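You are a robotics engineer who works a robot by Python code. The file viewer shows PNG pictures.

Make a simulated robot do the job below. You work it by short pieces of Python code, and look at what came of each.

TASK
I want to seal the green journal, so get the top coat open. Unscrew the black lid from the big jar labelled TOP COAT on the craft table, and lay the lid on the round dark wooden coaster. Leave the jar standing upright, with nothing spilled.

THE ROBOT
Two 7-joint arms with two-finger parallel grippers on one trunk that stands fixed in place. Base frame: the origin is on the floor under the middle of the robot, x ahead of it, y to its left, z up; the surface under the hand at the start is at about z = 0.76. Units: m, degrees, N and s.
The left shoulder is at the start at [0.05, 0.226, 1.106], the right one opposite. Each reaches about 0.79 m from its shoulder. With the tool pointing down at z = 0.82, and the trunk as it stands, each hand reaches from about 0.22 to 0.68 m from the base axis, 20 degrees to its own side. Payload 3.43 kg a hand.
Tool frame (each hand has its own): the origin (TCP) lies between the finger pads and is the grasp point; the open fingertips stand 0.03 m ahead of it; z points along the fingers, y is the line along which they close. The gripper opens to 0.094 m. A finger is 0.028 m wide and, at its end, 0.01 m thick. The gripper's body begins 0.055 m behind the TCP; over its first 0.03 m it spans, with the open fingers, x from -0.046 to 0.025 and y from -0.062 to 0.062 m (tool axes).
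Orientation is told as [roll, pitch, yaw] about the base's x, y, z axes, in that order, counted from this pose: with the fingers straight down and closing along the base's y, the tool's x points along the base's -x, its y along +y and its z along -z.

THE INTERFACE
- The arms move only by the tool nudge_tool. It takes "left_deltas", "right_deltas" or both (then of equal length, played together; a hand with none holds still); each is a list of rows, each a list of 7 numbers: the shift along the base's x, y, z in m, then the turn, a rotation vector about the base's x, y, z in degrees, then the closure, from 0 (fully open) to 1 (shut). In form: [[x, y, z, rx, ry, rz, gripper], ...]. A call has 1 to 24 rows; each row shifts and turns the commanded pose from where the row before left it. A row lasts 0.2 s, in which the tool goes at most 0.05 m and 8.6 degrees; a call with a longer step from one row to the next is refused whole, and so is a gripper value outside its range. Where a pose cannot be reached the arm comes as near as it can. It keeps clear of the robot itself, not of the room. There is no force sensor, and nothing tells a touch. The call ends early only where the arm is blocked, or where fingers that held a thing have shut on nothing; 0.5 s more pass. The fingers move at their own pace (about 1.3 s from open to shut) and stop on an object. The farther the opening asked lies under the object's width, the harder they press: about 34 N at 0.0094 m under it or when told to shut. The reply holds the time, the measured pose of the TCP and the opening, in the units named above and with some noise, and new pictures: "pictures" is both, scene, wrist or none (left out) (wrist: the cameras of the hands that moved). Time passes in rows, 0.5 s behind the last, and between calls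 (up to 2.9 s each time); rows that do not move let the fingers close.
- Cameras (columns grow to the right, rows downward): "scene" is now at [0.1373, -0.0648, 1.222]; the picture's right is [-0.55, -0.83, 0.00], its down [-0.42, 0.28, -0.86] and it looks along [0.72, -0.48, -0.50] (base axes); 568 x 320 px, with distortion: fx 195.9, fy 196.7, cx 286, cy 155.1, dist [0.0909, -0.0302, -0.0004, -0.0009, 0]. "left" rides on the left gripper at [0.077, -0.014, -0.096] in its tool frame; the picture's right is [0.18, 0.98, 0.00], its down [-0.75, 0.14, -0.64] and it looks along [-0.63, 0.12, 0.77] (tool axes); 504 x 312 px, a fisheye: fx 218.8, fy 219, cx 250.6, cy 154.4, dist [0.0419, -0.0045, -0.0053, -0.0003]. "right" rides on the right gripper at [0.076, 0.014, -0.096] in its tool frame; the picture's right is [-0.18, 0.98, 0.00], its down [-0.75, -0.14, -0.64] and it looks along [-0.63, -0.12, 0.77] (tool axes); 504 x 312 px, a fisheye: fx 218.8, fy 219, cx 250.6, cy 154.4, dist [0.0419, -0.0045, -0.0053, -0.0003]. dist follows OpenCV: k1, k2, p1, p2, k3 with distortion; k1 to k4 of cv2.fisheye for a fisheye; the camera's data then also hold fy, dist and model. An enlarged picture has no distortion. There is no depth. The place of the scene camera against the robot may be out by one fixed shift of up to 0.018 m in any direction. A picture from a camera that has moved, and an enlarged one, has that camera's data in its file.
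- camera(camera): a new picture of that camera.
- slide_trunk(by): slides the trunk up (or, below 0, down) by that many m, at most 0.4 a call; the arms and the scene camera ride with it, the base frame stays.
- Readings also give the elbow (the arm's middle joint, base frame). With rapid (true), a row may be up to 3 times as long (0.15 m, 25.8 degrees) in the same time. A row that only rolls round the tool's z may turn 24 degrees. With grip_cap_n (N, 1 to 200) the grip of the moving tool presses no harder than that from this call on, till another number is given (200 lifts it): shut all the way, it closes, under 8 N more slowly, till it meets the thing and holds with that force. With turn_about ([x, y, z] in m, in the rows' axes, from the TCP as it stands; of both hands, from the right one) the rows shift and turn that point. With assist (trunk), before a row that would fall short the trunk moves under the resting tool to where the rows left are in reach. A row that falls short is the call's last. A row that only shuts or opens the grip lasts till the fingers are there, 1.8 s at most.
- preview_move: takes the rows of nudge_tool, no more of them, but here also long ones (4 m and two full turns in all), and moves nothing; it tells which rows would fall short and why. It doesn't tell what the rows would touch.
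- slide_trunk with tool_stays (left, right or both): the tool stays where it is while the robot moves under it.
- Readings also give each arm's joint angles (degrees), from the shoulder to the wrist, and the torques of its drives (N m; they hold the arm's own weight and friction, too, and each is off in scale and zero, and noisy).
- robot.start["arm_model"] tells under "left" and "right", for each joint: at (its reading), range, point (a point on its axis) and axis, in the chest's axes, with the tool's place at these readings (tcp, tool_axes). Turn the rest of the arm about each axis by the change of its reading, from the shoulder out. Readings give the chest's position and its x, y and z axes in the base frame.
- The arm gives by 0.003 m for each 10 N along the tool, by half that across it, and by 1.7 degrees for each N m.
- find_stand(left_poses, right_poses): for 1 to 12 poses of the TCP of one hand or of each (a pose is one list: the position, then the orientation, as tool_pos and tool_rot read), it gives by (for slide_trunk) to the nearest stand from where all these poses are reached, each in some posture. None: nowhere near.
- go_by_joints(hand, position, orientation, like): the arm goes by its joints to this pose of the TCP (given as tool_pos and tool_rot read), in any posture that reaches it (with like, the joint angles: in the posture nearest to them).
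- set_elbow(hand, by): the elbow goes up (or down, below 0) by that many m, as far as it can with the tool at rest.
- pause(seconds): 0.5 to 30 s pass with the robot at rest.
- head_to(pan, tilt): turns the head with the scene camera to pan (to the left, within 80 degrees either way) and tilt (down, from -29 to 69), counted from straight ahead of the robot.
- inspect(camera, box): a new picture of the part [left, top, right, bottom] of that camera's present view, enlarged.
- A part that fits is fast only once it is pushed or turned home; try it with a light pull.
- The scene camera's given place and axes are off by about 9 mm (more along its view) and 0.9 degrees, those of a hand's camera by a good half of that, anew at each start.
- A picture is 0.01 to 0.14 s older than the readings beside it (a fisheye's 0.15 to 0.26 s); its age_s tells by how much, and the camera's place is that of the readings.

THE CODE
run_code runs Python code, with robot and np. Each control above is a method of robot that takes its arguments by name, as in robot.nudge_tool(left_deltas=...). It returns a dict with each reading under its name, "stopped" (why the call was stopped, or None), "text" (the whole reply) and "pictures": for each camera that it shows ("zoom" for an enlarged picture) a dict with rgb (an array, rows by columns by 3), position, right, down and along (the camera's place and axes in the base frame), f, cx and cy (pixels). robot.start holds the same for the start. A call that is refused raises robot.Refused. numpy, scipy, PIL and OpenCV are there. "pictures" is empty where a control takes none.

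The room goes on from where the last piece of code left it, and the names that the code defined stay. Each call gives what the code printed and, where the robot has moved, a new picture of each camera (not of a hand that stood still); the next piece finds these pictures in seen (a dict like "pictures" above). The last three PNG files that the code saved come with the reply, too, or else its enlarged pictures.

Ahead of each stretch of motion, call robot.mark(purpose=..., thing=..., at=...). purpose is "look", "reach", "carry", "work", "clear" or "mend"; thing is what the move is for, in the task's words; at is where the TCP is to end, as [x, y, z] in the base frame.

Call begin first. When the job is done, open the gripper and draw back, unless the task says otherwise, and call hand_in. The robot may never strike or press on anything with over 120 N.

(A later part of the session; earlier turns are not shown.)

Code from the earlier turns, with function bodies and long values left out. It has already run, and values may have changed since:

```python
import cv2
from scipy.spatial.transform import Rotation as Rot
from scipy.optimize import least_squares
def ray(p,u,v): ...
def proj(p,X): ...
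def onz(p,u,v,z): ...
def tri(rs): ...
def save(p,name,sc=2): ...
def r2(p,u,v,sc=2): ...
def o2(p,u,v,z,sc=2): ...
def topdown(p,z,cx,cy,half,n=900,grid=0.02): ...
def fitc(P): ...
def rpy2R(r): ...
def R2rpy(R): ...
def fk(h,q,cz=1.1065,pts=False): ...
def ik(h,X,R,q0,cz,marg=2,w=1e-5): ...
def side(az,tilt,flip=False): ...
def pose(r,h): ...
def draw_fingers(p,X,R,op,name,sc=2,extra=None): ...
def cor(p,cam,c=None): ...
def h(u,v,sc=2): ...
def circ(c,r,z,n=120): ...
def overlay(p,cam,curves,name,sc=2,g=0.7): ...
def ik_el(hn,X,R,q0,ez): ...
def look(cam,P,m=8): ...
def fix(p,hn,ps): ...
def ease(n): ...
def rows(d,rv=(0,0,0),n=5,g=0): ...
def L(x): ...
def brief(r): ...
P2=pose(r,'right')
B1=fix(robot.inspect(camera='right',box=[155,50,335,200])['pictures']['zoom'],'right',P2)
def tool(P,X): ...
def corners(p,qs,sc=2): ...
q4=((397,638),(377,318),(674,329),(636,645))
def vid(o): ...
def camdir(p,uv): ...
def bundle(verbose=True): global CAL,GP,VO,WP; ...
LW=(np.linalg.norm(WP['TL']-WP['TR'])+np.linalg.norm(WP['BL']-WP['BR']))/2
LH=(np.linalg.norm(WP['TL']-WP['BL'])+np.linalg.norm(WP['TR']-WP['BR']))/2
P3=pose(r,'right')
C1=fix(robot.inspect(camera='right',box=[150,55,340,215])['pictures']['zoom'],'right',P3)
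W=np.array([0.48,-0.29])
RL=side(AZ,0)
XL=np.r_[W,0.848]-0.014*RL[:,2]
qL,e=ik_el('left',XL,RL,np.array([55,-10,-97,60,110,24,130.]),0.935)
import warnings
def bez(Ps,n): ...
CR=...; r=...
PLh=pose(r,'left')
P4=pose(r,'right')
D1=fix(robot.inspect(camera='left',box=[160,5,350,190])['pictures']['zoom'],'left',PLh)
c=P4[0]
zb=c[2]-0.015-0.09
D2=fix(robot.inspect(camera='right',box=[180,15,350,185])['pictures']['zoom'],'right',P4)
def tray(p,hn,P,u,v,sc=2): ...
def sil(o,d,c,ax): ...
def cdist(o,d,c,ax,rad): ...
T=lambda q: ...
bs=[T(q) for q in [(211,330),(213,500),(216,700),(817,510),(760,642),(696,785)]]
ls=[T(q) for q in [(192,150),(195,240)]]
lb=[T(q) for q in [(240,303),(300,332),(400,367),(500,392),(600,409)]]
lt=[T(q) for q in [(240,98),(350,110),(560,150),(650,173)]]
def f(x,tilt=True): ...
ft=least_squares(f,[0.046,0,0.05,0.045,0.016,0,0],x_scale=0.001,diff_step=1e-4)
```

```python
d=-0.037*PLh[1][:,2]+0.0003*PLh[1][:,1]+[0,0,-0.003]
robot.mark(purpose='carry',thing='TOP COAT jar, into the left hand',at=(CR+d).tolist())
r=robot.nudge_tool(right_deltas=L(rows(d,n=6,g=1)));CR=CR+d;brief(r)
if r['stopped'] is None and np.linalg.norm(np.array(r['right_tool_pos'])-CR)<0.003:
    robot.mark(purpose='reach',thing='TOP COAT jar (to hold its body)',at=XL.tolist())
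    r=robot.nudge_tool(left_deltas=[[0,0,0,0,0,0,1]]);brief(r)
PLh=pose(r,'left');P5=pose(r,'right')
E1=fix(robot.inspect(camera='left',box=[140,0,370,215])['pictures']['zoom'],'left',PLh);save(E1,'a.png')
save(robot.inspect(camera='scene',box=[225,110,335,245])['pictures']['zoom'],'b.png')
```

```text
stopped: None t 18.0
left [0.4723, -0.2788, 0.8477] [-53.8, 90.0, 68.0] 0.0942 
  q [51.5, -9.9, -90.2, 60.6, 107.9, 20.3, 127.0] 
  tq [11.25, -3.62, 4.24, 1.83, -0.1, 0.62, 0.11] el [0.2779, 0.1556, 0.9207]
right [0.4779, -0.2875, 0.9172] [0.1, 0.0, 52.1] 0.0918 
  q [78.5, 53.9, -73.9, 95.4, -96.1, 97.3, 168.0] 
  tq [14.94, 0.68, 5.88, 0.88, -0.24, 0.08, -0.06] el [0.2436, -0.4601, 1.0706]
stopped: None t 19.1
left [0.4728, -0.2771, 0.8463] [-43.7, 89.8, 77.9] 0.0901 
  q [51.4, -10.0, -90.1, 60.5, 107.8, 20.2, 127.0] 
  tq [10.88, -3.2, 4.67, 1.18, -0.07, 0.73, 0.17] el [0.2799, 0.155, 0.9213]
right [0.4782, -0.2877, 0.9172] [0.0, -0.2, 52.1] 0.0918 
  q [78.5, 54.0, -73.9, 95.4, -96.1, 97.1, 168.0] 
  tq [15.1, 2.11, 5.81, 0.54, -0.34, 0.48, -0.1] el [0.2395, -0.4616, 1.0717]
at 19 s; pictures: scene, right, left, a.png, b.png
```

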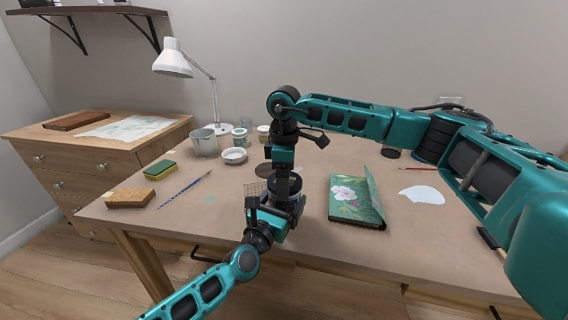

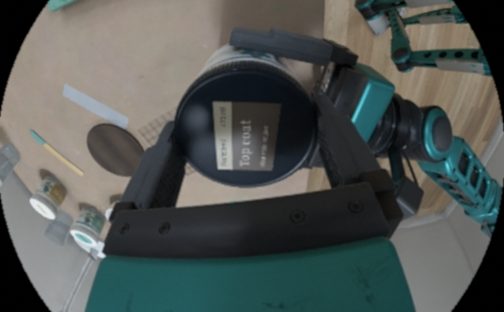

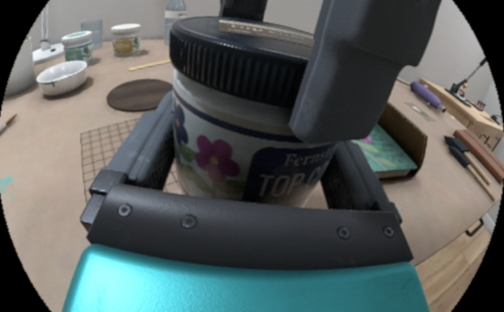

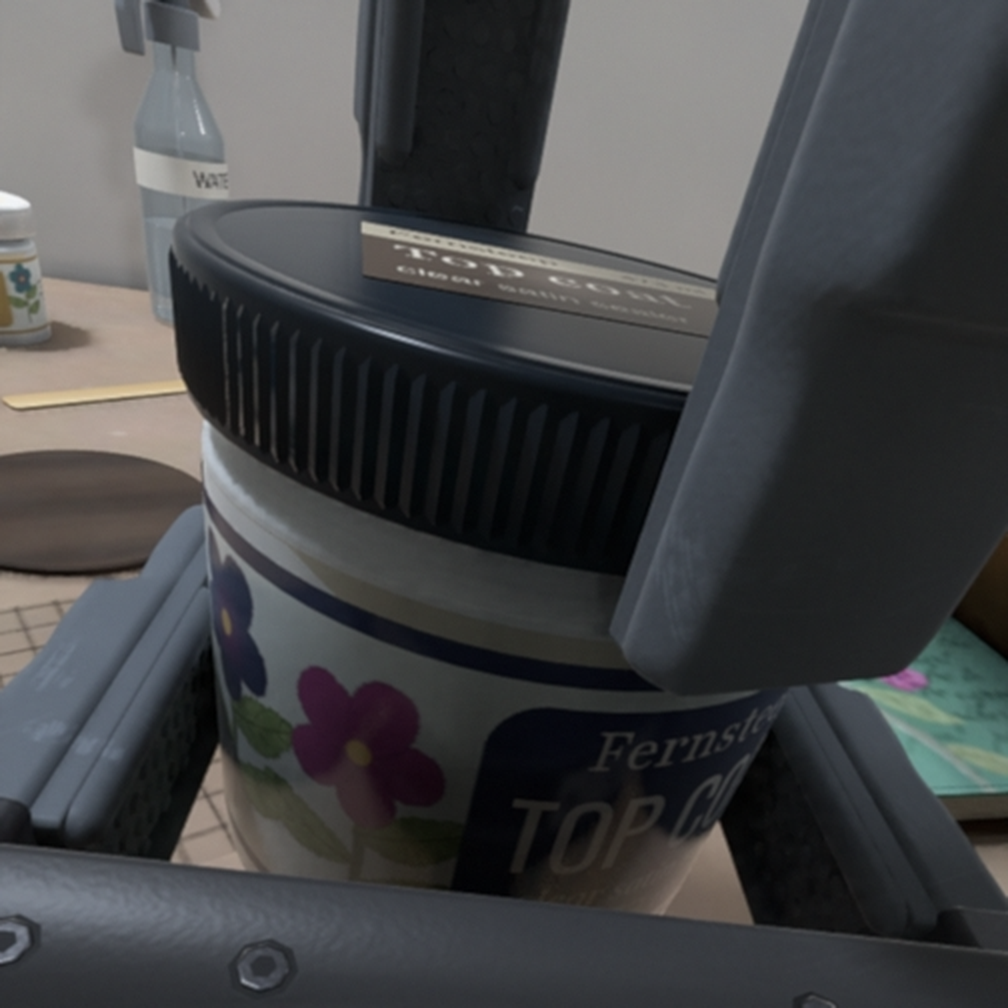

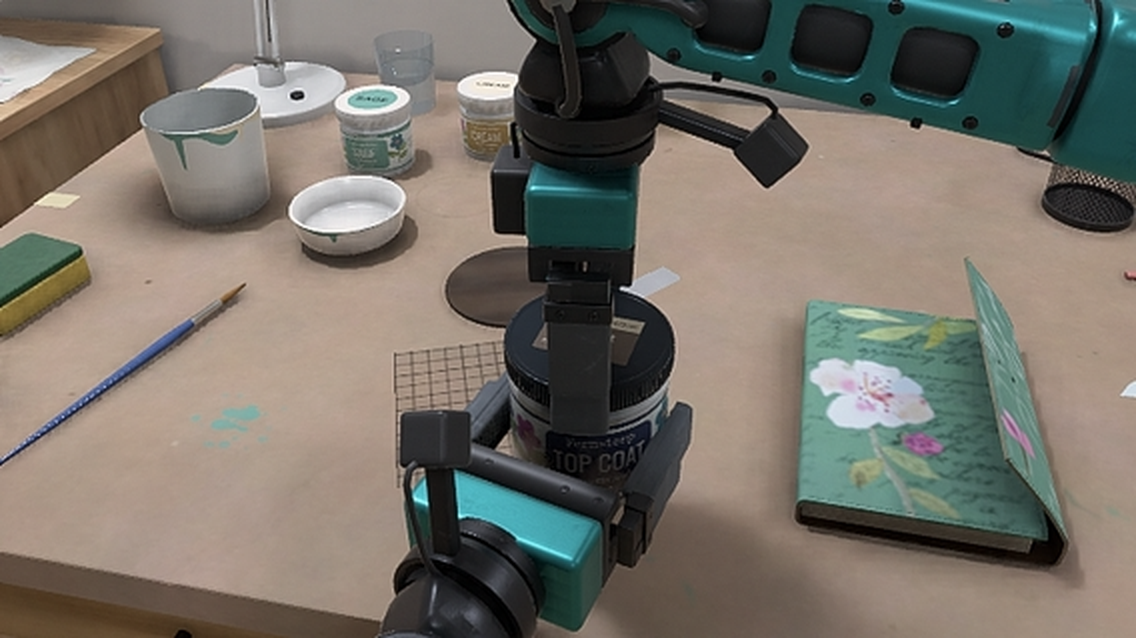

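```python
robot.mark(purpose='work',thing='black lid: unscrew it',at=(CR+[0,0,0.001]).tolist())
angs=[2,4,6,8,8.5,8.5,8.5,8.5,8.5,8.5,8,7,4]
r=robot.nudge_tool(right_deltas=[[0,0,0.004*a/360,0,0,a,1] for a in angs]);CR=CR+[0,0,0.004*sum(angs)/360];TURN=sum(angs);brief(r)
E2=fix(robot.inspect(camera='left',box=[140,0,370,215])['pictures']['zoom'],'left',PLh);save(E2,'a.png')
save(robot.inspect(camera='right',box=[150,25,350,215])['pictures']['zoom'],'b.png')
```

```text
stopped: None t 22.0
left [0.4717, -0.2789, 0.8476] [-34.7, 89.8, 87.4] 0.0883 
  q [51.2, -9.9, -90.1, 60.7, 108.2, 20.4, 126.4] 
  tq [11.77, -3.1, 5.02, 1.5, -0.09, 0.91, 0.13] el [0.2799, 0.1572, 0.9224]
right [0.478, -0.2881, 0.9188] [-0.1, 0.3, 142.1] 0.0918 
  q [80.6, 54.5, -76.8, 95.5, -95.3, 95.8, 78.1] 
  tq [13.91, 0.61, 5.56, 1.16, 0.73, 0.49, -0.2] el [0.2411, -0.4632, 1.0798]
at 22 s; pictures: scene, right, left, a.png, b.png
```

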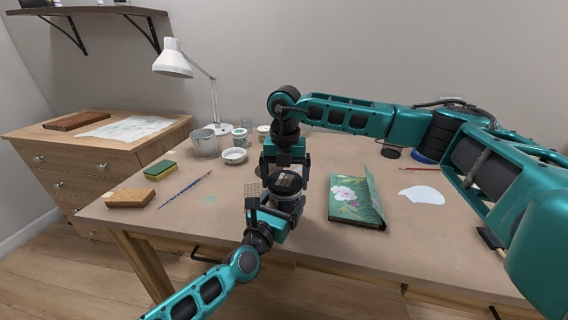

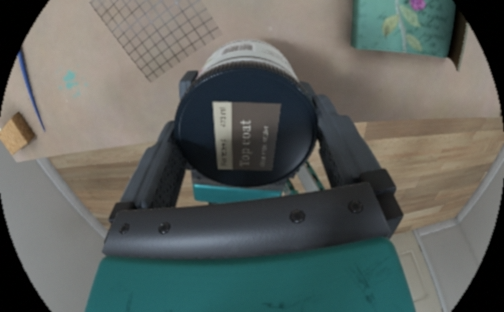

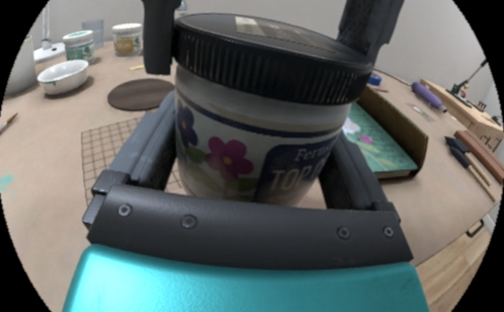

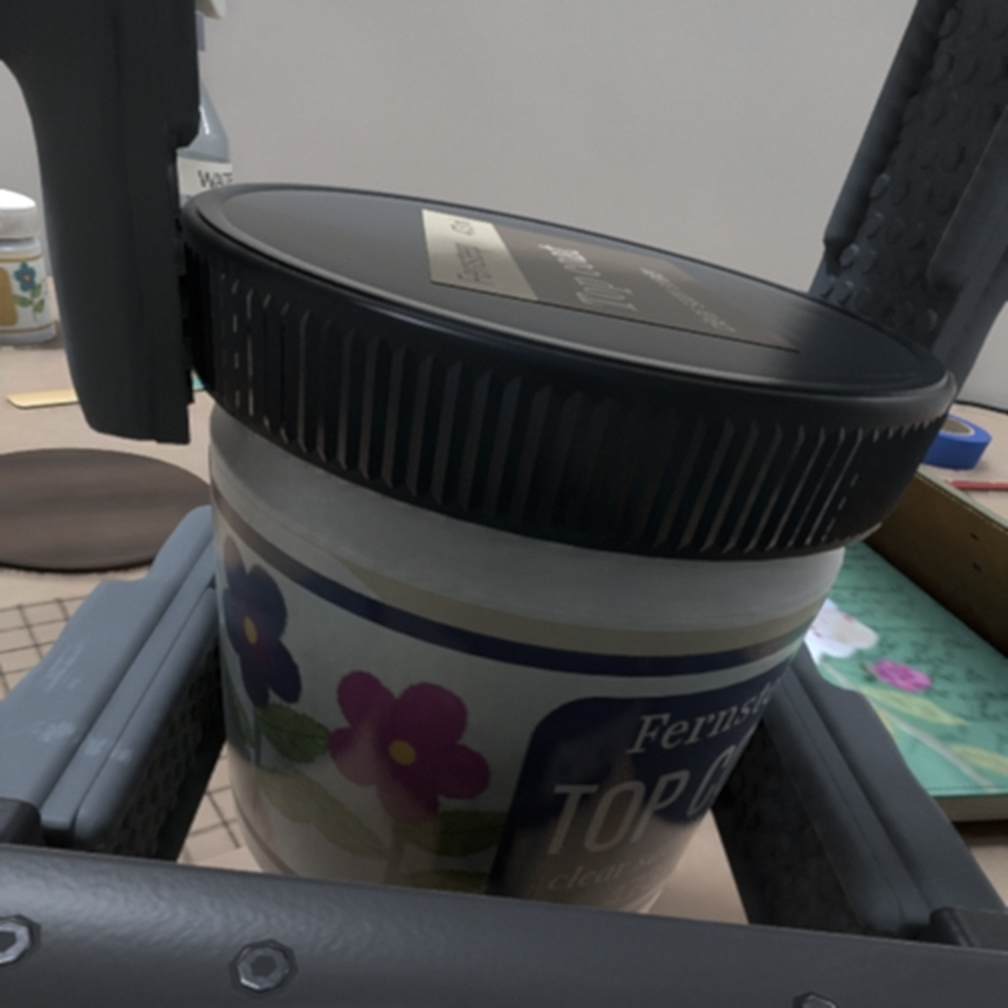

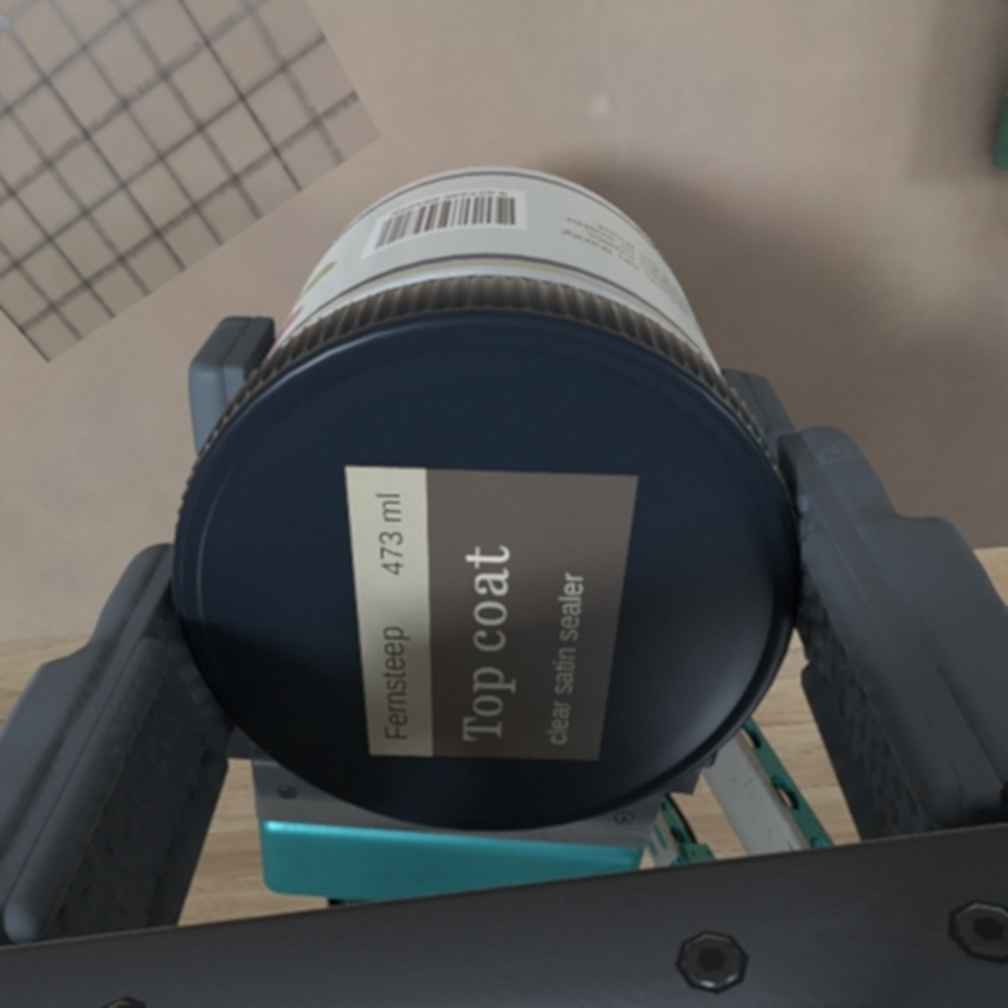

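```python
angs=[4,8]+[11]*20+[8,4];print(sum(angs))
robot.mark(purpose='work',thing='black lid: unscrew it',at=(CR+[0,0,0.003]).tolist())
r=robot.nudge_tool(right_deltas=[[0,0,0.0042*a/360,0,0,a,1] for a in angs],rapid=True);CR=CR+[0,0,0.0042*sum(angs)/360];TURN+=sum(angs);brief(r)
E3=fix(robot.inspect(camera='left',box=[140,0,370,215])['pictures']['zoom'],'left',PLh);save(E3,'a.png')
R3=robot.inspect(camera='right',box=[150,25,350,215])['pictures']['zoom'];save(R3,'b.png')
```

```text
244
stopped: None t 27.1
left [0.4714, -0.2785, 0.8473] [-54.5, 89.8, 67.7] 0.0883 
  q [51.1, -9.8, -90.1, 60.7, 108.0, 20.5, 126.4] 
  tq [12.67, -3.96, 5.45, 1.38, -0.16, 0.9, 0.21] el [0.2793, 0.1546, 0.9193]
right [0.4787, -0.2879, 0.9224] [-0.6, -0.4, 26.1] 0.0918 
  q [83.4, 54.6, -80.1, 95.6, -94.0, 94.7, -165.6] 
  tq [14.52, -0.82, 5.59, 1.28, 0.93, 0.57, -0.23] el [0.2392, -0.4592, 1.0883]
at 27 s; pictures: scene, right, left, a.png, b.png
```

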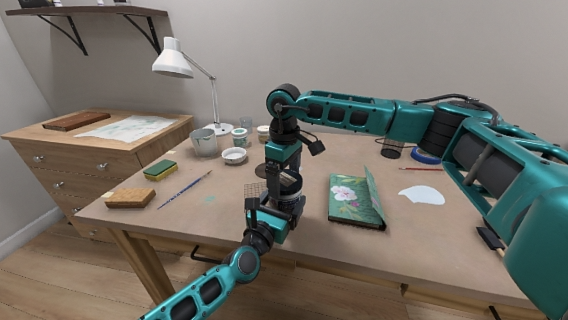

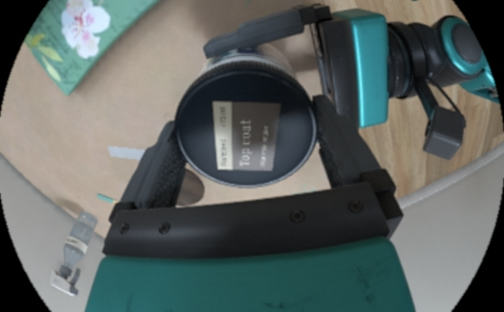

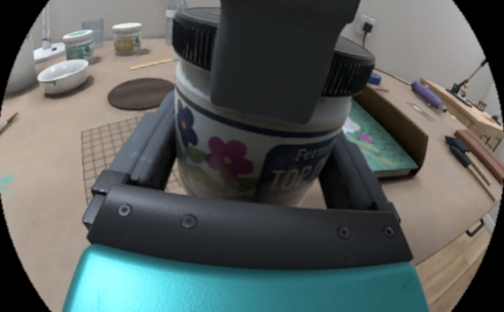

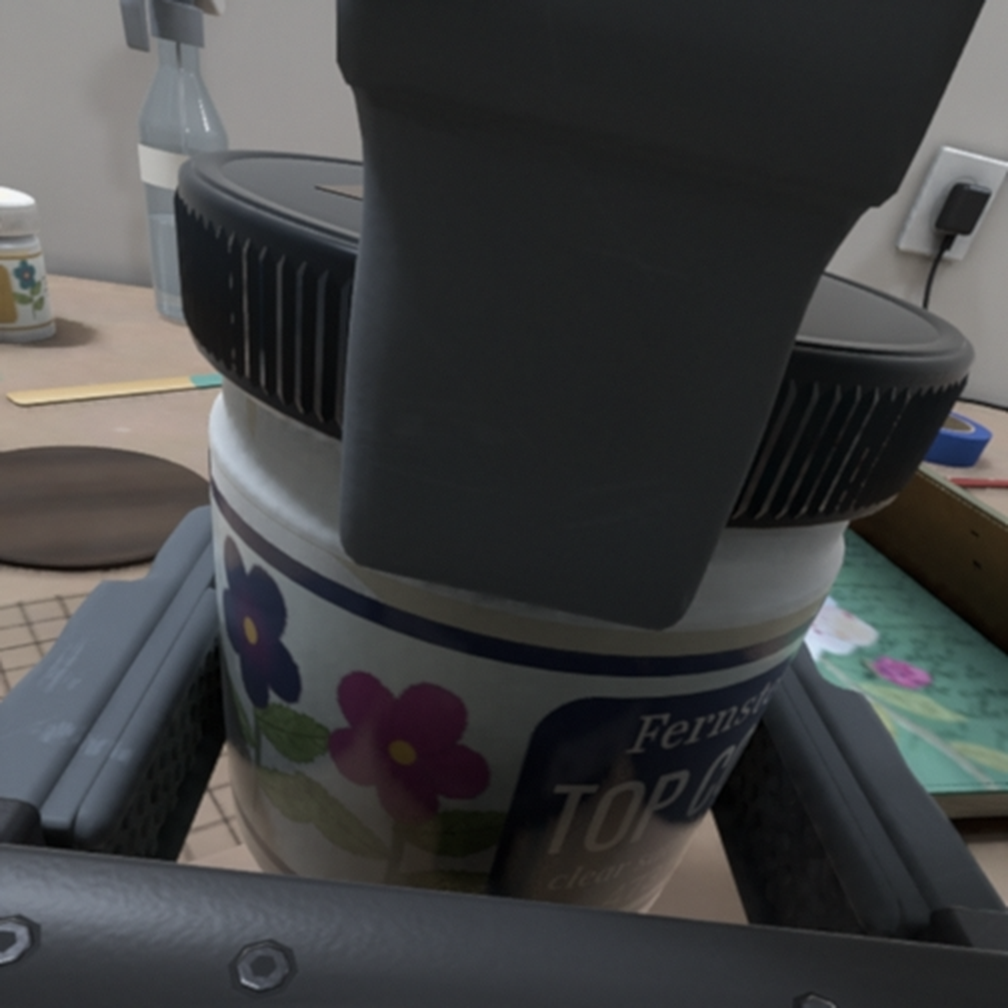

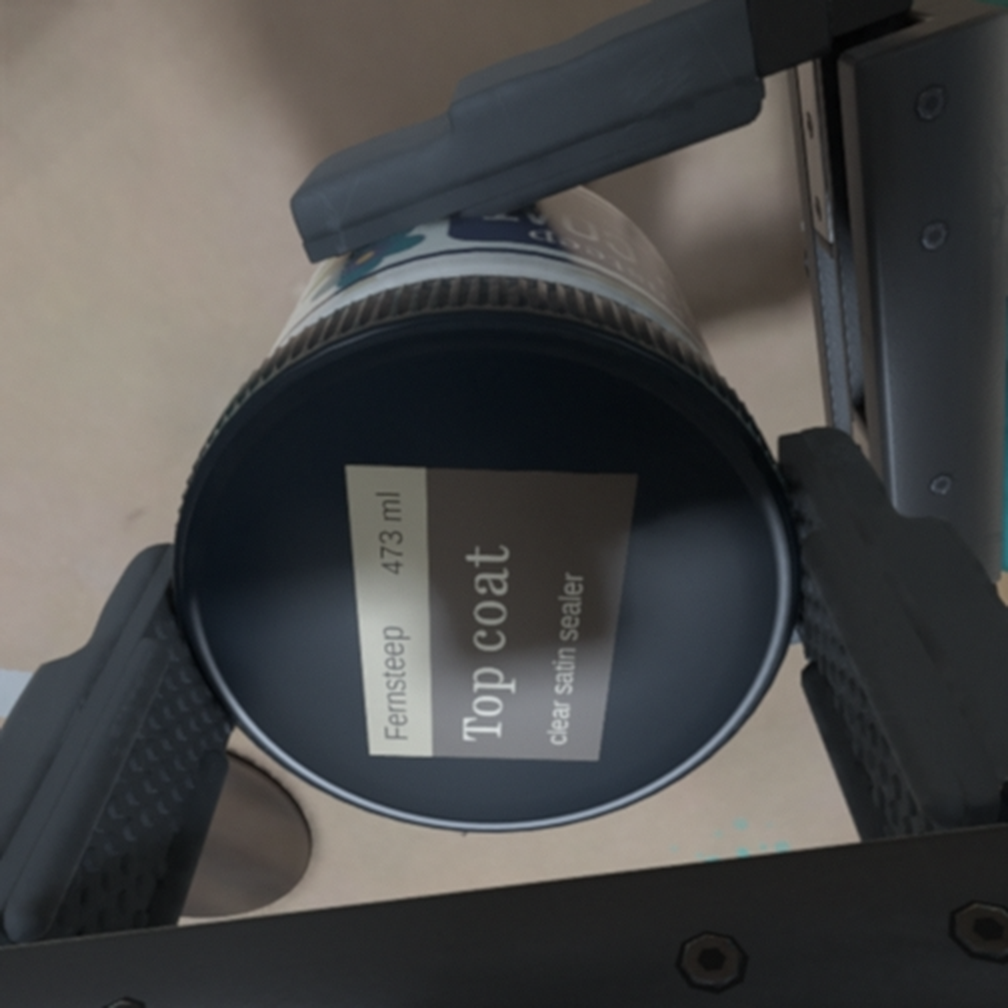

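```python
robot.mark(purpose='work',thing='black lid: light pull to see if it is free',at=(CR+[0,0,0.003]).tolist())
r=robot.nudge_tool(right_deltas=L(rows([0,0,0.003],n=2,g=1)));CR=CR+[0,0,0.003];brief(r)
E4=fix(robot.inspect(camera='left',box=[140,0,370,215])['pictures']['zoom'],'left',PLh);save(E4,'a.png')
R4=robot.inspect(camera='right',box=[150,25,350,215])['pictures']['zoom'];save(R4,'b.png')
```

```text
stopped: None t 27.8
left [0.4712, -0.278, 0.8484] [-87.4, 89.9, 34.5] 0.0883 
  q [51.2, -9.8, -90.0, 60.9, 108.1, 20.5, 126.4] 
  tq [11.92, -2.77, 4.82, 0.65, 0.29, 0.58, 0.07] el [0.2819, 0.1534, 0.9217]
right [0.4775, -0.2881, 0.9234] [-0.7, -0.3, 26.1] 0.0918 
  q [83.6, 54.7, -80.1, 95.7, -94.0, 94.9, -165.6] 
  tq [15.4, -0.26, 6.11, 1.91, 1.04, 0.55, -0.1] el [0.241, -0.4629, 1.0887]
at 28 s; pictures: scene, left, a.png, b.png
```

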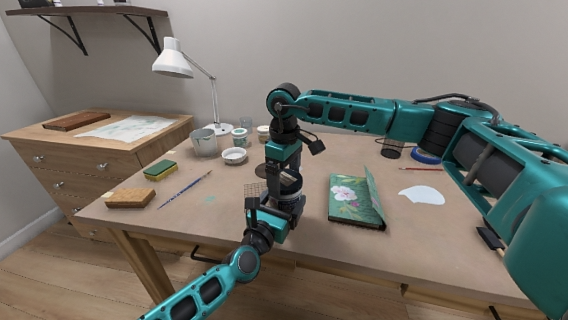

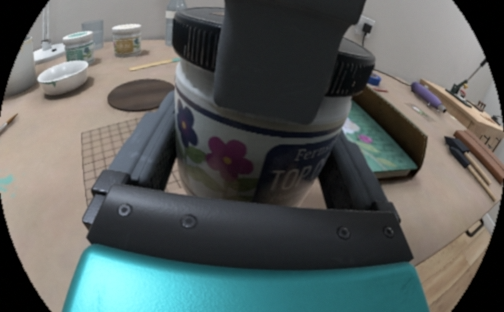

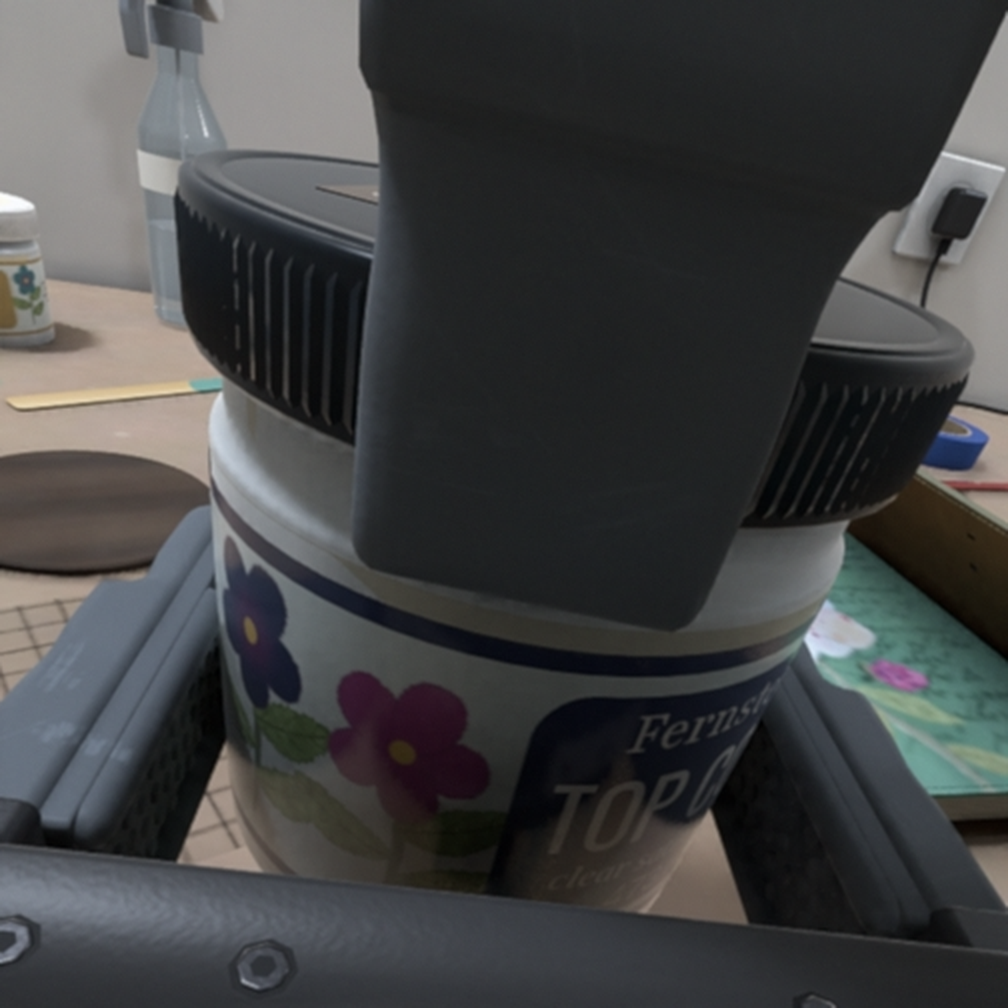

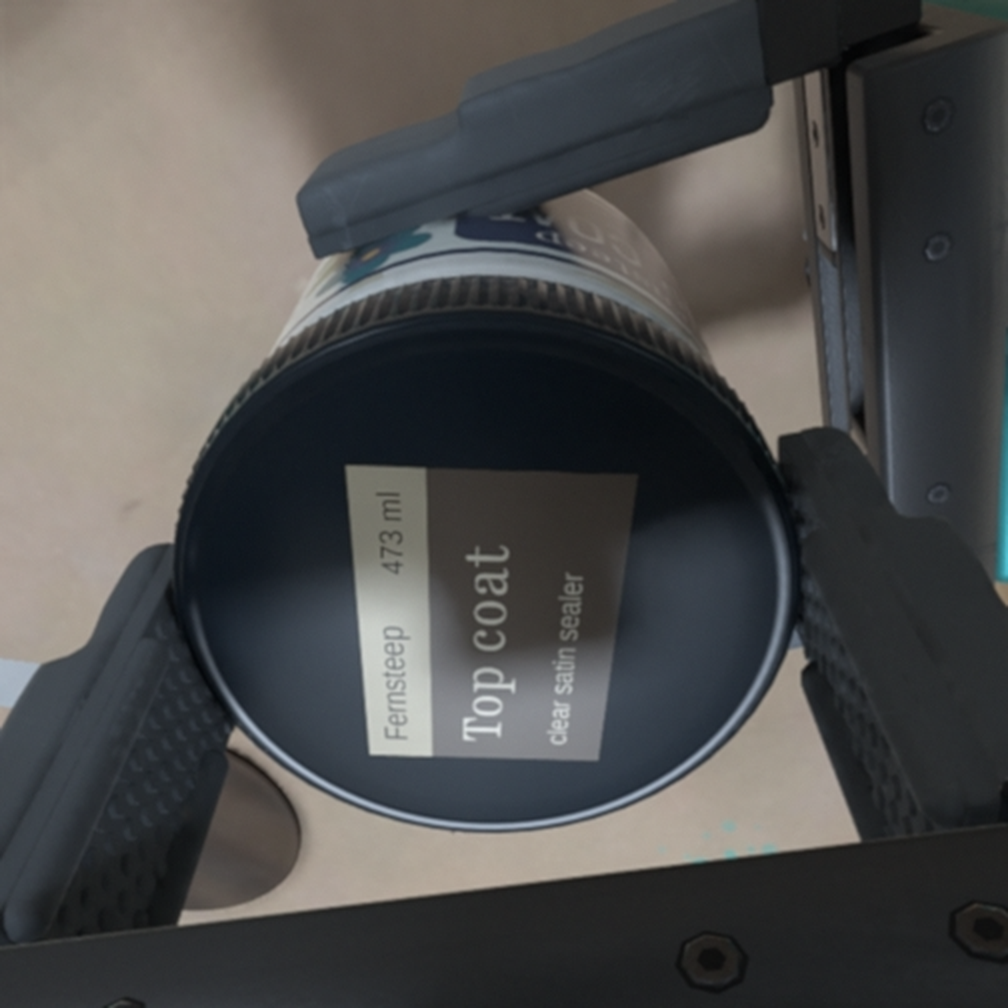

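```python
robot.mark(purpose='reach',thing='black lid: new grip for the second turn',at=(CR-[0,0,0.003]).tolist())
angs=[8,16]+[22]*13+[16,8];print(sum(angs))
rw=[[0,0,0,0,0,0,0]]+rows([0,0,0.018],n=3,g=0)+[[0,0,0,0,0,-a,0] for a in angs]
r=robot.nudge_tool(right_deltas=L(rw));CR=CR+[0,0,0.018];brief(r)
```

```text
334
stopped: None t 32.5
left [0.4729, -0.2785, 0.8469] [-29.3, 89.8, 92.7] 0.0883 
  q [51.3, -9.9, -90.0, 60.7, 108.2, 20.2, 126.4] 
  tq [12.61, -4.67, 5.35, 2.78, -0.3, 1.01, 0.1] el [0.2819, 0.1534, 0.9217]
right [0.4787, -0.287, 0.9422] [0.2, -0.2, 51.8] 0.0942 
  q [82.9, 54.1, -75.5, 95.0, -93.2, 98.9, 168.2] 
  tq [13.58, 0.11, 4.97, 0.18, -0.04, 0.17, -0.12] el [0.2448, -0.4593, 1.0855]
at 32 s; pictures: scene, right, left
```

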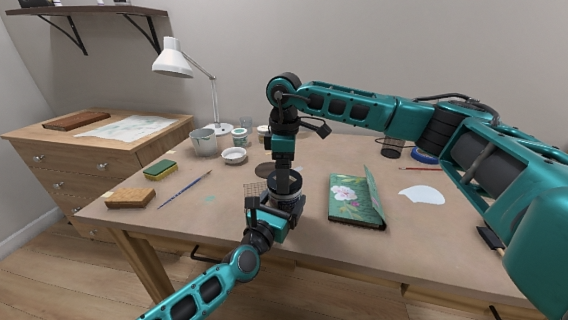

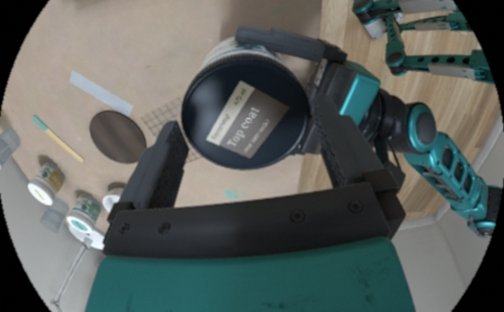

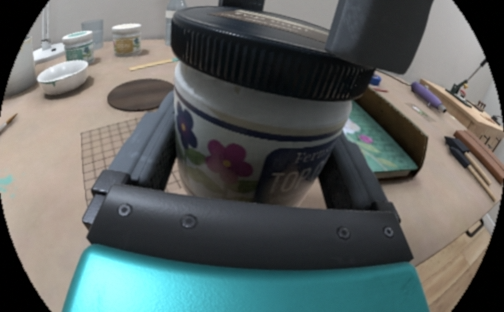

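```python
P6=pose(r,'right');PLh=pose(r,'left')
F1=fix(robot.inspect(camera='right',box=[155,50,335,200])['pictures']['zoom'],'right',P6);save(F1,'a.png')
E5=fix(robot.inspect(camera='left',box=[140,0,370,215])['pictures']['zoom'],'left',PLh);save(E5,'b.png')
```

```text
at 32 s; pictures: a.png, b.png
```

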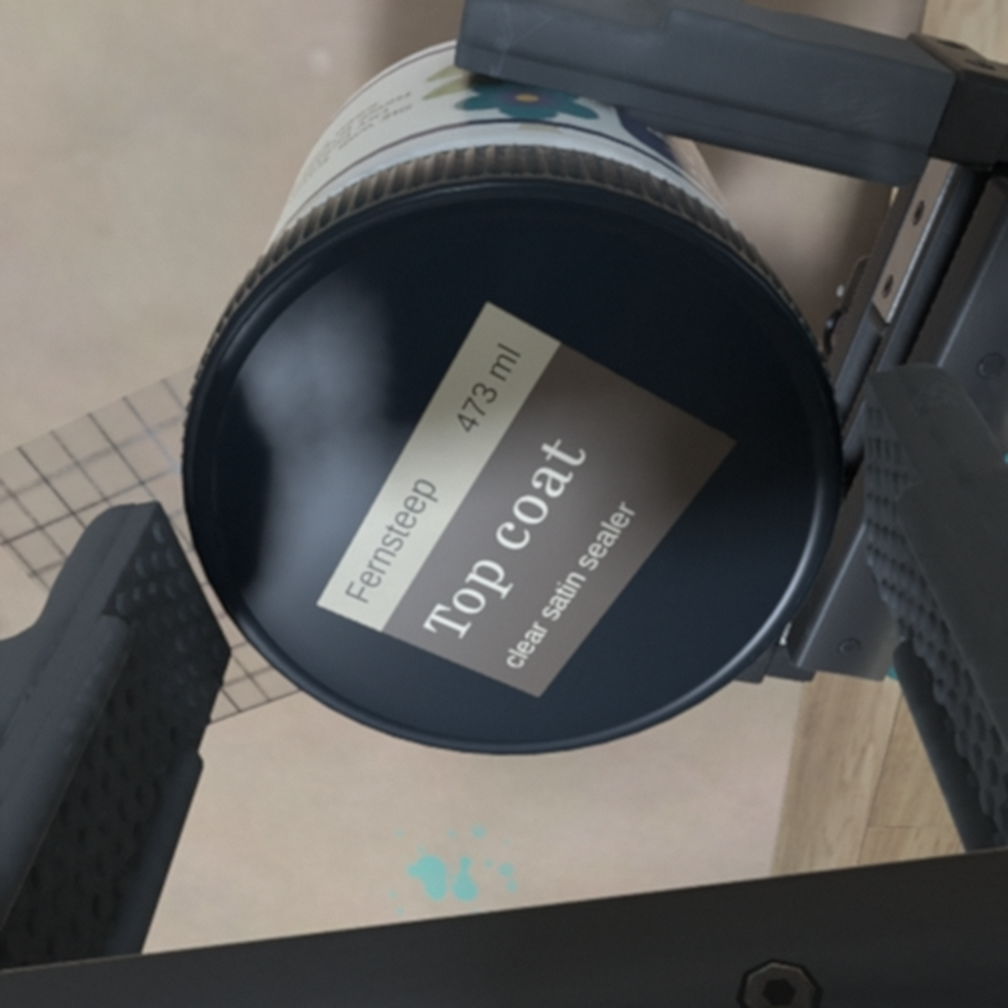

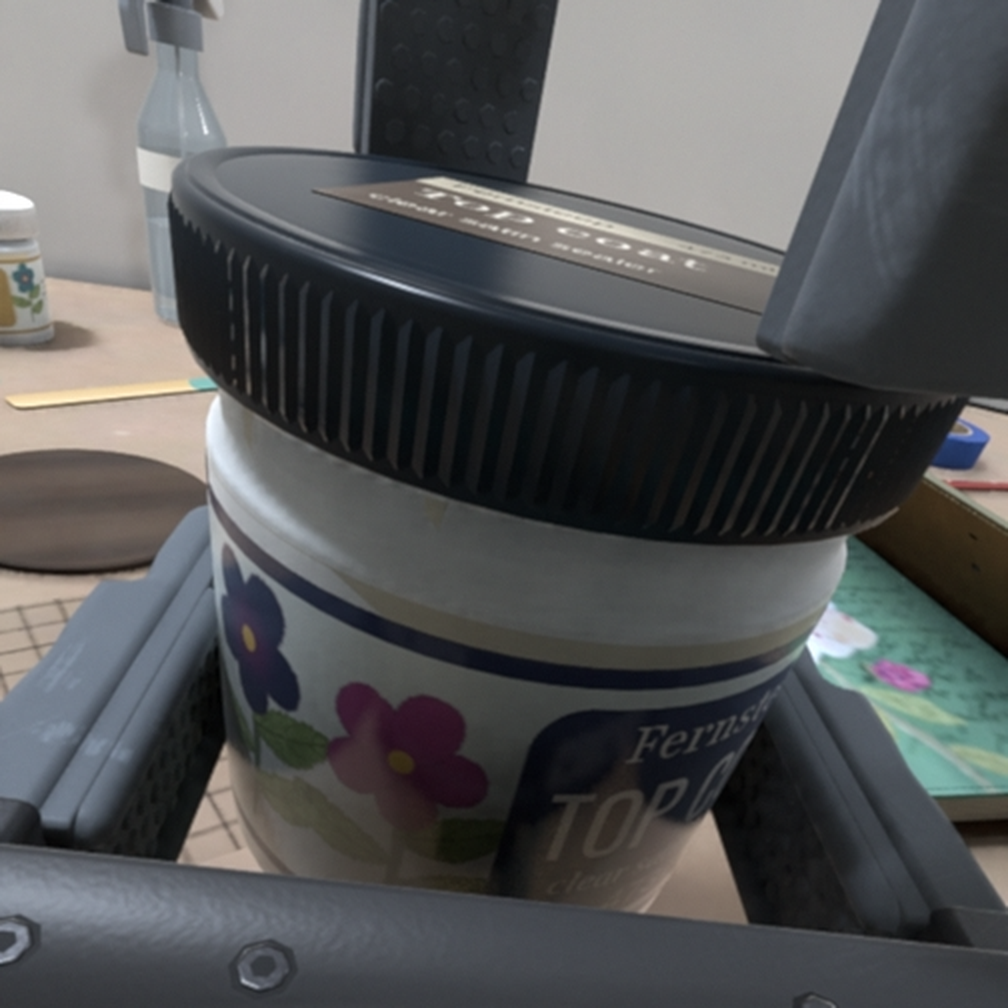

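```python
def label_fit(p,P,qs,Rg=None):
    # qs: TL,TR,BR,BL ; returns centre and normal in tool frame
    cs=corners(p,qs); rs=[ray(cor(p,'right'),*c) for c in cs]; rs=[(tool(P,o),P[1].T@d) for o,d in rs]
    M=np.array([[-LW/2,LH/2,0],[LW/2,LH/2,0],[LW/2,-LH/2,0],[-LW/2,-LH/2,0]])
    up=P[1].T@[0,0,1]; c0=np.array([0,0,0.03]); Q=np.array([o+d*((c0-o)@up)/(d@up) for o,d in rs])
    ex=Q[1]-Q[0];ex/=np.linalg.norm(ex);Rg=np.c_[ex,np.cross(up,ex),up]
    def f(x):
        Rr=Rot.from_rotvec(x[3:]).as_matrix()@Rg
        return np.concatenate([np.cross(d,x[:3]+Rr@m-o) for (o,d),m in zip(rs,M)])
    ft=least_squares(f,np.r_[Q.mean(0),0,0,0],x_scale=0.001,xtol=1e-12,ftol=1e-12,gtol=1e-15)
    return ft.x[:3],(Rot.from_rotvec(ft.x[3:]).as_matrix()@Rg)[:,2],np.abs(ft.fun).max()
print('first',label_fit(B1,P2,q4))
print('grip',label_fit(C1,P3,((386,674),(361,353),(683,364),(640,682))))
print('now',label_fit(F1,P6,((317,603),(487,301),(737,441),(540,697))))
def jarfit(p,bs,ls,lb,lt):
    T=lambda q:tray(p,'left',PLh,*q)
    bs,ls,lb,lt=[[T(q) for q in a] for a in (bs,ls,lb,lt)]
    def f(x):
        ax=np.array([1,x[5],x[6]]);ax/=np.linalg.norm(ax);c=x[:3]
        return np.r_[[sil(*q,c,ax)-x[3] for q in bs],[sil(*q,c,ax)-0.046 for q in ls],[cdist(*q,c,ax,0.0455) for q in lb],[cdist(*q,c+ax*x[4],ax,0.044) for q in lt],x[3]-0.0438,x[4]-0.015]
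    ft=least_squares(f,[0.046,0.0001,0.012,0.044,0.015,0.001,0.001],x_scale=0.001,diff_step=1e-3);print(ft.x,(ft.fun*1000).round(2))
jarfit(E5,[(206,440),(215,600),(227,760),(845,575),(760,725),(680,865)],[(168,200),(177,320)],[(250,408),(350,460),(500,512),(700,543),(800,542)],[(250,147),(350,152),(560,188),(750,240)])
for im in (E2,E4,E5):
    g=cv2.cvtColor(im['rgb'],cv2.COLOR_RGB2GRAY)
print(tool(PLh,P6[0]))
```

```text
first (array([-0.0002,  0.    ,  0.038 ]), array([-0.0026,  0.0048, -1.    ]), np.float64(1.790312594865829e-05))
grip (array([-0.0002, -0.    ,  0.0142]), array([-0.0005,  0.0028, -1.    ]), np.float64(2.3387658227430608e-05))
now (array([-0.001 , -0.0007,  0.0321]), array([-0.0117,  0.0394, -0.9992]), np.float64(3.7536182197220325e-05))
[ 0.0498 -0.      0.0111  0.044   0.0151  0.0003 -0.0356] [-0.15  0.18  0.16 -0.18  0.02  0.19 -0.18 -0.03  0.11  0.05  0.19  0.04
  0.06  0.22  0.03  0.26  0.04  0.23  0.06]
[ 0.0953 -0.0006  0.01  ]
at 32 s; pictures: none, as the robot has not moved
```

```python
F2=fix(robot.inspect(camera='right',box=[155,50,335,200])['pictures']['zoom'],'right',P6)
c6,n6,_=label_fit(F2,P6,((317,603),(487,301),(737,441),(540,697)));print(c6,n6,P6[1]@n6)
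E6=fix(robot.inspect(camera='left',box=[140,0,370,215])['pictures']['zoom'],'left',PLh)
def track(a,b,qs,sc=2):
    ga=cv2.equalizeHist(cv2.cvtColor(a['rgb'],cv2.COLOR_RGB2GRAY));gb=cv2.equalizeHist(cv2.cvtColor(b['rgb'],cv2.COLOR_RGB2GRAY))
    p0=np.array([h(*q,sc) for q in qs],np.float32).reshape(-1,1,2); p1,_,_=cv2.calcOpticalFlowPyrLK(ga,gb,p0,None,winSize=(25,25)); return (p1-p0)[:,0]
for b in (E2,E3,E4,E6): print(track(E5,b,[(400,762),(600,810),(690,735)]).ravel())
R4f=fix(R4,'right',P6);print(label_fit(R4f,P6,((369,754),(345,464),(638,475),(599,760))))
```

```text
[-0.0009 -0.0007  0.032 ] [-0.0122  0.039  -0.9992] [-0.0225  0.0288  0.9993]
[ 0.3007 -4.4283  1.0363 -4.6314  0.7077 -5.01  ]
[-0.7297 -4.4151  1.1501 -4.5042  1.552  -4.4897]
[-0.826  -4.4776  1.1891 -4.5005  1.6133 -4.5176]
[ 0.058  -0.0014 -0.0075  0.0119  0.0115 -0.0104]
(array([-0.0002, -0.0003,  0.0121]), array([ 0.002 ,  0.0055, -1.    ]), np.float64(3.142828226186667e-05))
at 32 s; pictures: 066_zoom.png, 067_zoom.png
```

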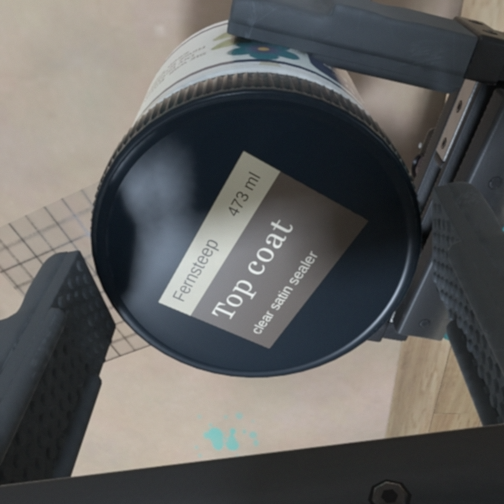

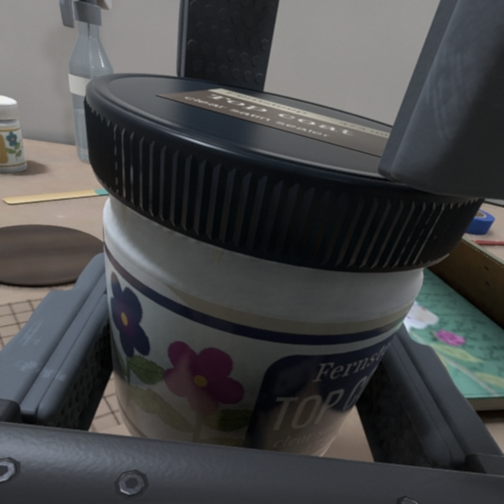

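```python
rv=np.array([1.69,1.15,0]); piv=PLh[1]@[0.065,0,0.0105]
dl=piv-Rot.from_rotvec(np.radians(rv)).as_matrix()@piv
dr=P6[1]@[-0.0008,-0.0007,0]
robot.mark(purpose='reach',thing='black lid: new grip for the second turn',at=(CR+dr-[0,0,0.017]).tolist())
r=robot.nudge_tool(left_deltas=L(rows(dl,rv,n=2,g=1)),right_deltas=L(rows(dr,n=2,g=0)));CR=CR+dr;brief(r)
```

```text
stopped: None t 33.9
left [0.4714, -0.2769, 0.8479] [2.9, 87.9, 124.9] 0.0883 
  q [52.4, -9.0, -90.6, 63.1, 118.0, 20.0, 118.2] 
  tq [12.98, -3.98, 5.45, 2.78, -0.32, 0.79, 0.1] el [0.2871, 0.157, 0.9263]
right [0.4786, -0.2869, 0.9422] [0.3, -0.1, 52.3] 0.0942 
  q [82.9, 54.1, -75.5, 94.9, -93.2, 98.9, 168.0] 
  tq [13.9, 0.66, 5.09, 0.5, -0.1, 0.14, -0.07] el [0.2448, -0.4593, 1.0855]
at 34 s; pictures: scene, left
```

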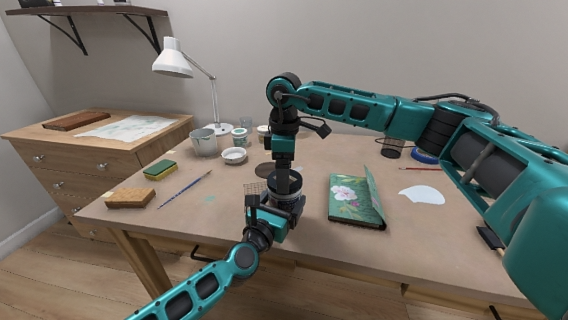

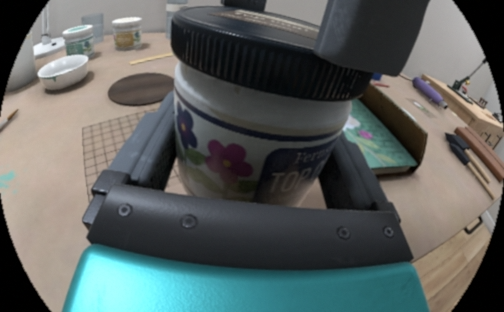

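```python
P6=pose(r,'right');PLh=pose(r,'left')
F2=fix(robot.inspect(camera='right',box=[155,50,335,200])['pictures']['zoom'],'right',P6)
q0=((317,603),(487,301),(737,441),(540,697));q1=np.array(q0)+2*track(F1,F2,q0)
c6,n6,e=label_fit(F2,P6,q1);print(q1,c6,n6,e,P6[1]@n6);save(F2,'a.png')
```

```text
[[327.1138 602.6286]
 [482.5574 296.7326]
 [741.3549 431.6577]
 [553.3198 694.8641]] [-0.0005  0.0002  0.0321] [-0.0022  0.0107 -0.9999] 2.258070609585487e-05 [-0.0041  0.0037  1.    ]
at 34 s; pictures: a.png
```

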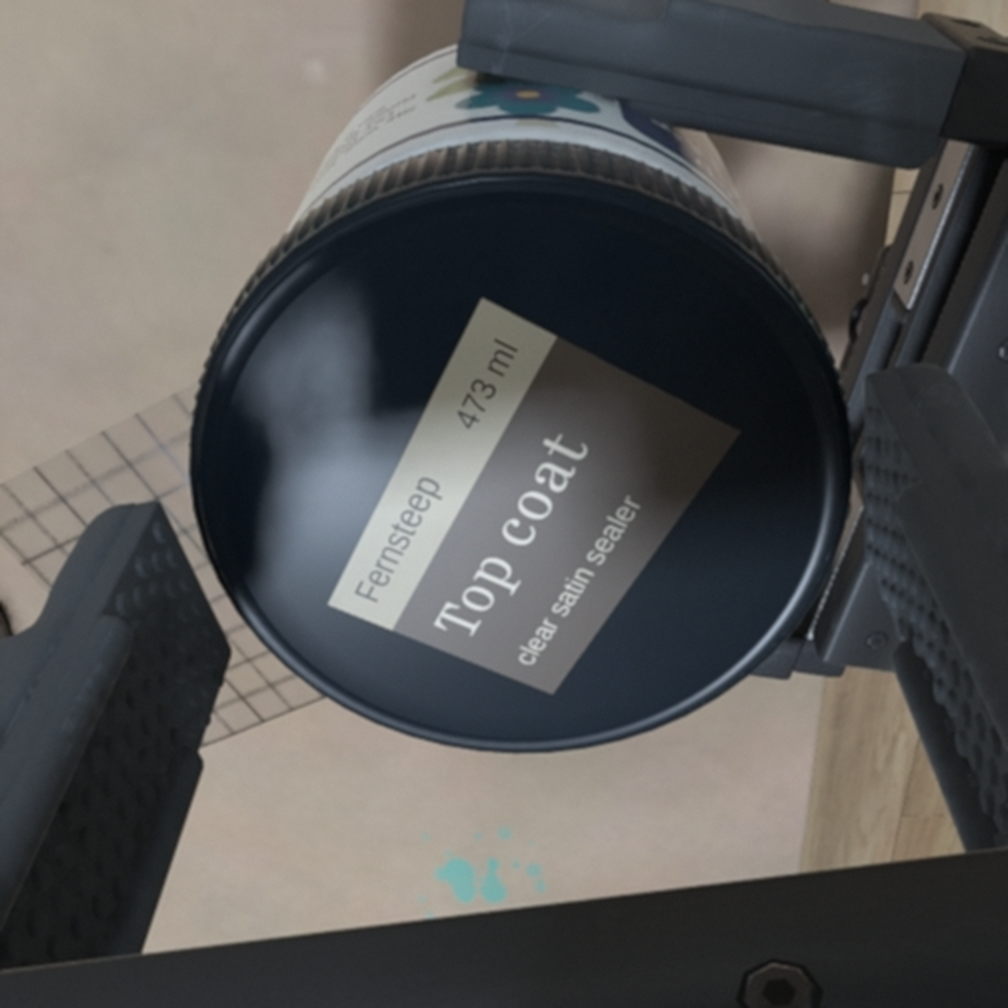

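```python
dr=P6[1]@[-0.0003,0.0002,0]+[0,0,-0.016]
robot.mark(purpose='reach',thing='black lid: new grip for the second turn',at=(CR+dr).tolist())
r=robot.nudge_tool(right_deltas=L(rows(dr,n=4,g=0)+[[0,0,0,0,0,0,0],[0,0,0,0,0,0,1]]));CR=CR+dr;brief(r)
E7=fix(robot.inspect(camera='left',box=[140,0,370,215])['pictures']['zoom'],'left',PLh);save(E7,'a.png')
if r['stopped'] is None and abs(r['right_tool_pos'][2]-0.9262)<0.002 and 0.090<r['right_opening']<0.093:
    angs=[4,7]+[8.5]*11+[7.5,4];print(sum(angs))
    dz=0.0042*sum(angs)/360+0.0025
    robot.mark(purpose='work',thing='black lid: unscrew it',at=(CR+[0,0,dz]).tolist())
    r=robot.nudge_tool(right_deltas=[[0,0,dz*a/sum(angs),0,0,a,1] for a in angs]);CR=CR+[0,0,dz];TURN+=sum(angs);brief(r)
    E8=fix(robot.inspect(camera='left',box=[140,0,370,215])['pictures']['zoom'],'left',PLh);save(E8,'b.png')
```

```text
stopped: None t 35.9
left [0.4717, -0.277, 0.8479] [3.0, 87.9, 125.2] 0.0883 
  q [52.5, -9.1, -90.6, 63.0, 118.0, 19.9, 118.2] 
  tq [12.89, -4.32, 5.45, 3.36, -0.47, 0.75, 0.1] el [0.2871, 0.157, 0.9263]
right [0.479, -0.287, 0.9269] [0.4, -0.1, 52.3] 0.0919 
  q [81.3, 54.0, -76.1, 94.8, -94.3, 97.1, 167.8] 
  tq [13.74, 0.42, 5.04, 0.68, -0.33, 0.02, -0.06] el [0.2423, -0.4613, 1.0835]
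116.0
stopped: None t 39.4
left [0.4712, -0.2763, 0.8492] [4.3, 87.9, 126.3] 0.0883 
  q [52.3, -9.1, -90.5, 62.8, 117.6, 19.8, 118.5] 
  tq [12.35, -5.03, 5.39, 3.41, -0.51, 0.56, 0.06] el [0.2871, 0.157, 0.9263]
right [0.4786, -0.2852, 0.9313] [0.1, 0.1, 168.0] 0.0919 
  q [83.8, 54.2, -79.0, 95.2, -93.4, 96.3, 52.5] 
  tq [14.3, 0.83, 5.34, 0.47, -0.28, -0.18, -0.06] el [0.2418, -0.4584, 1.0894]
at 39 s; pictures: scene, right, a.png, b.png
```

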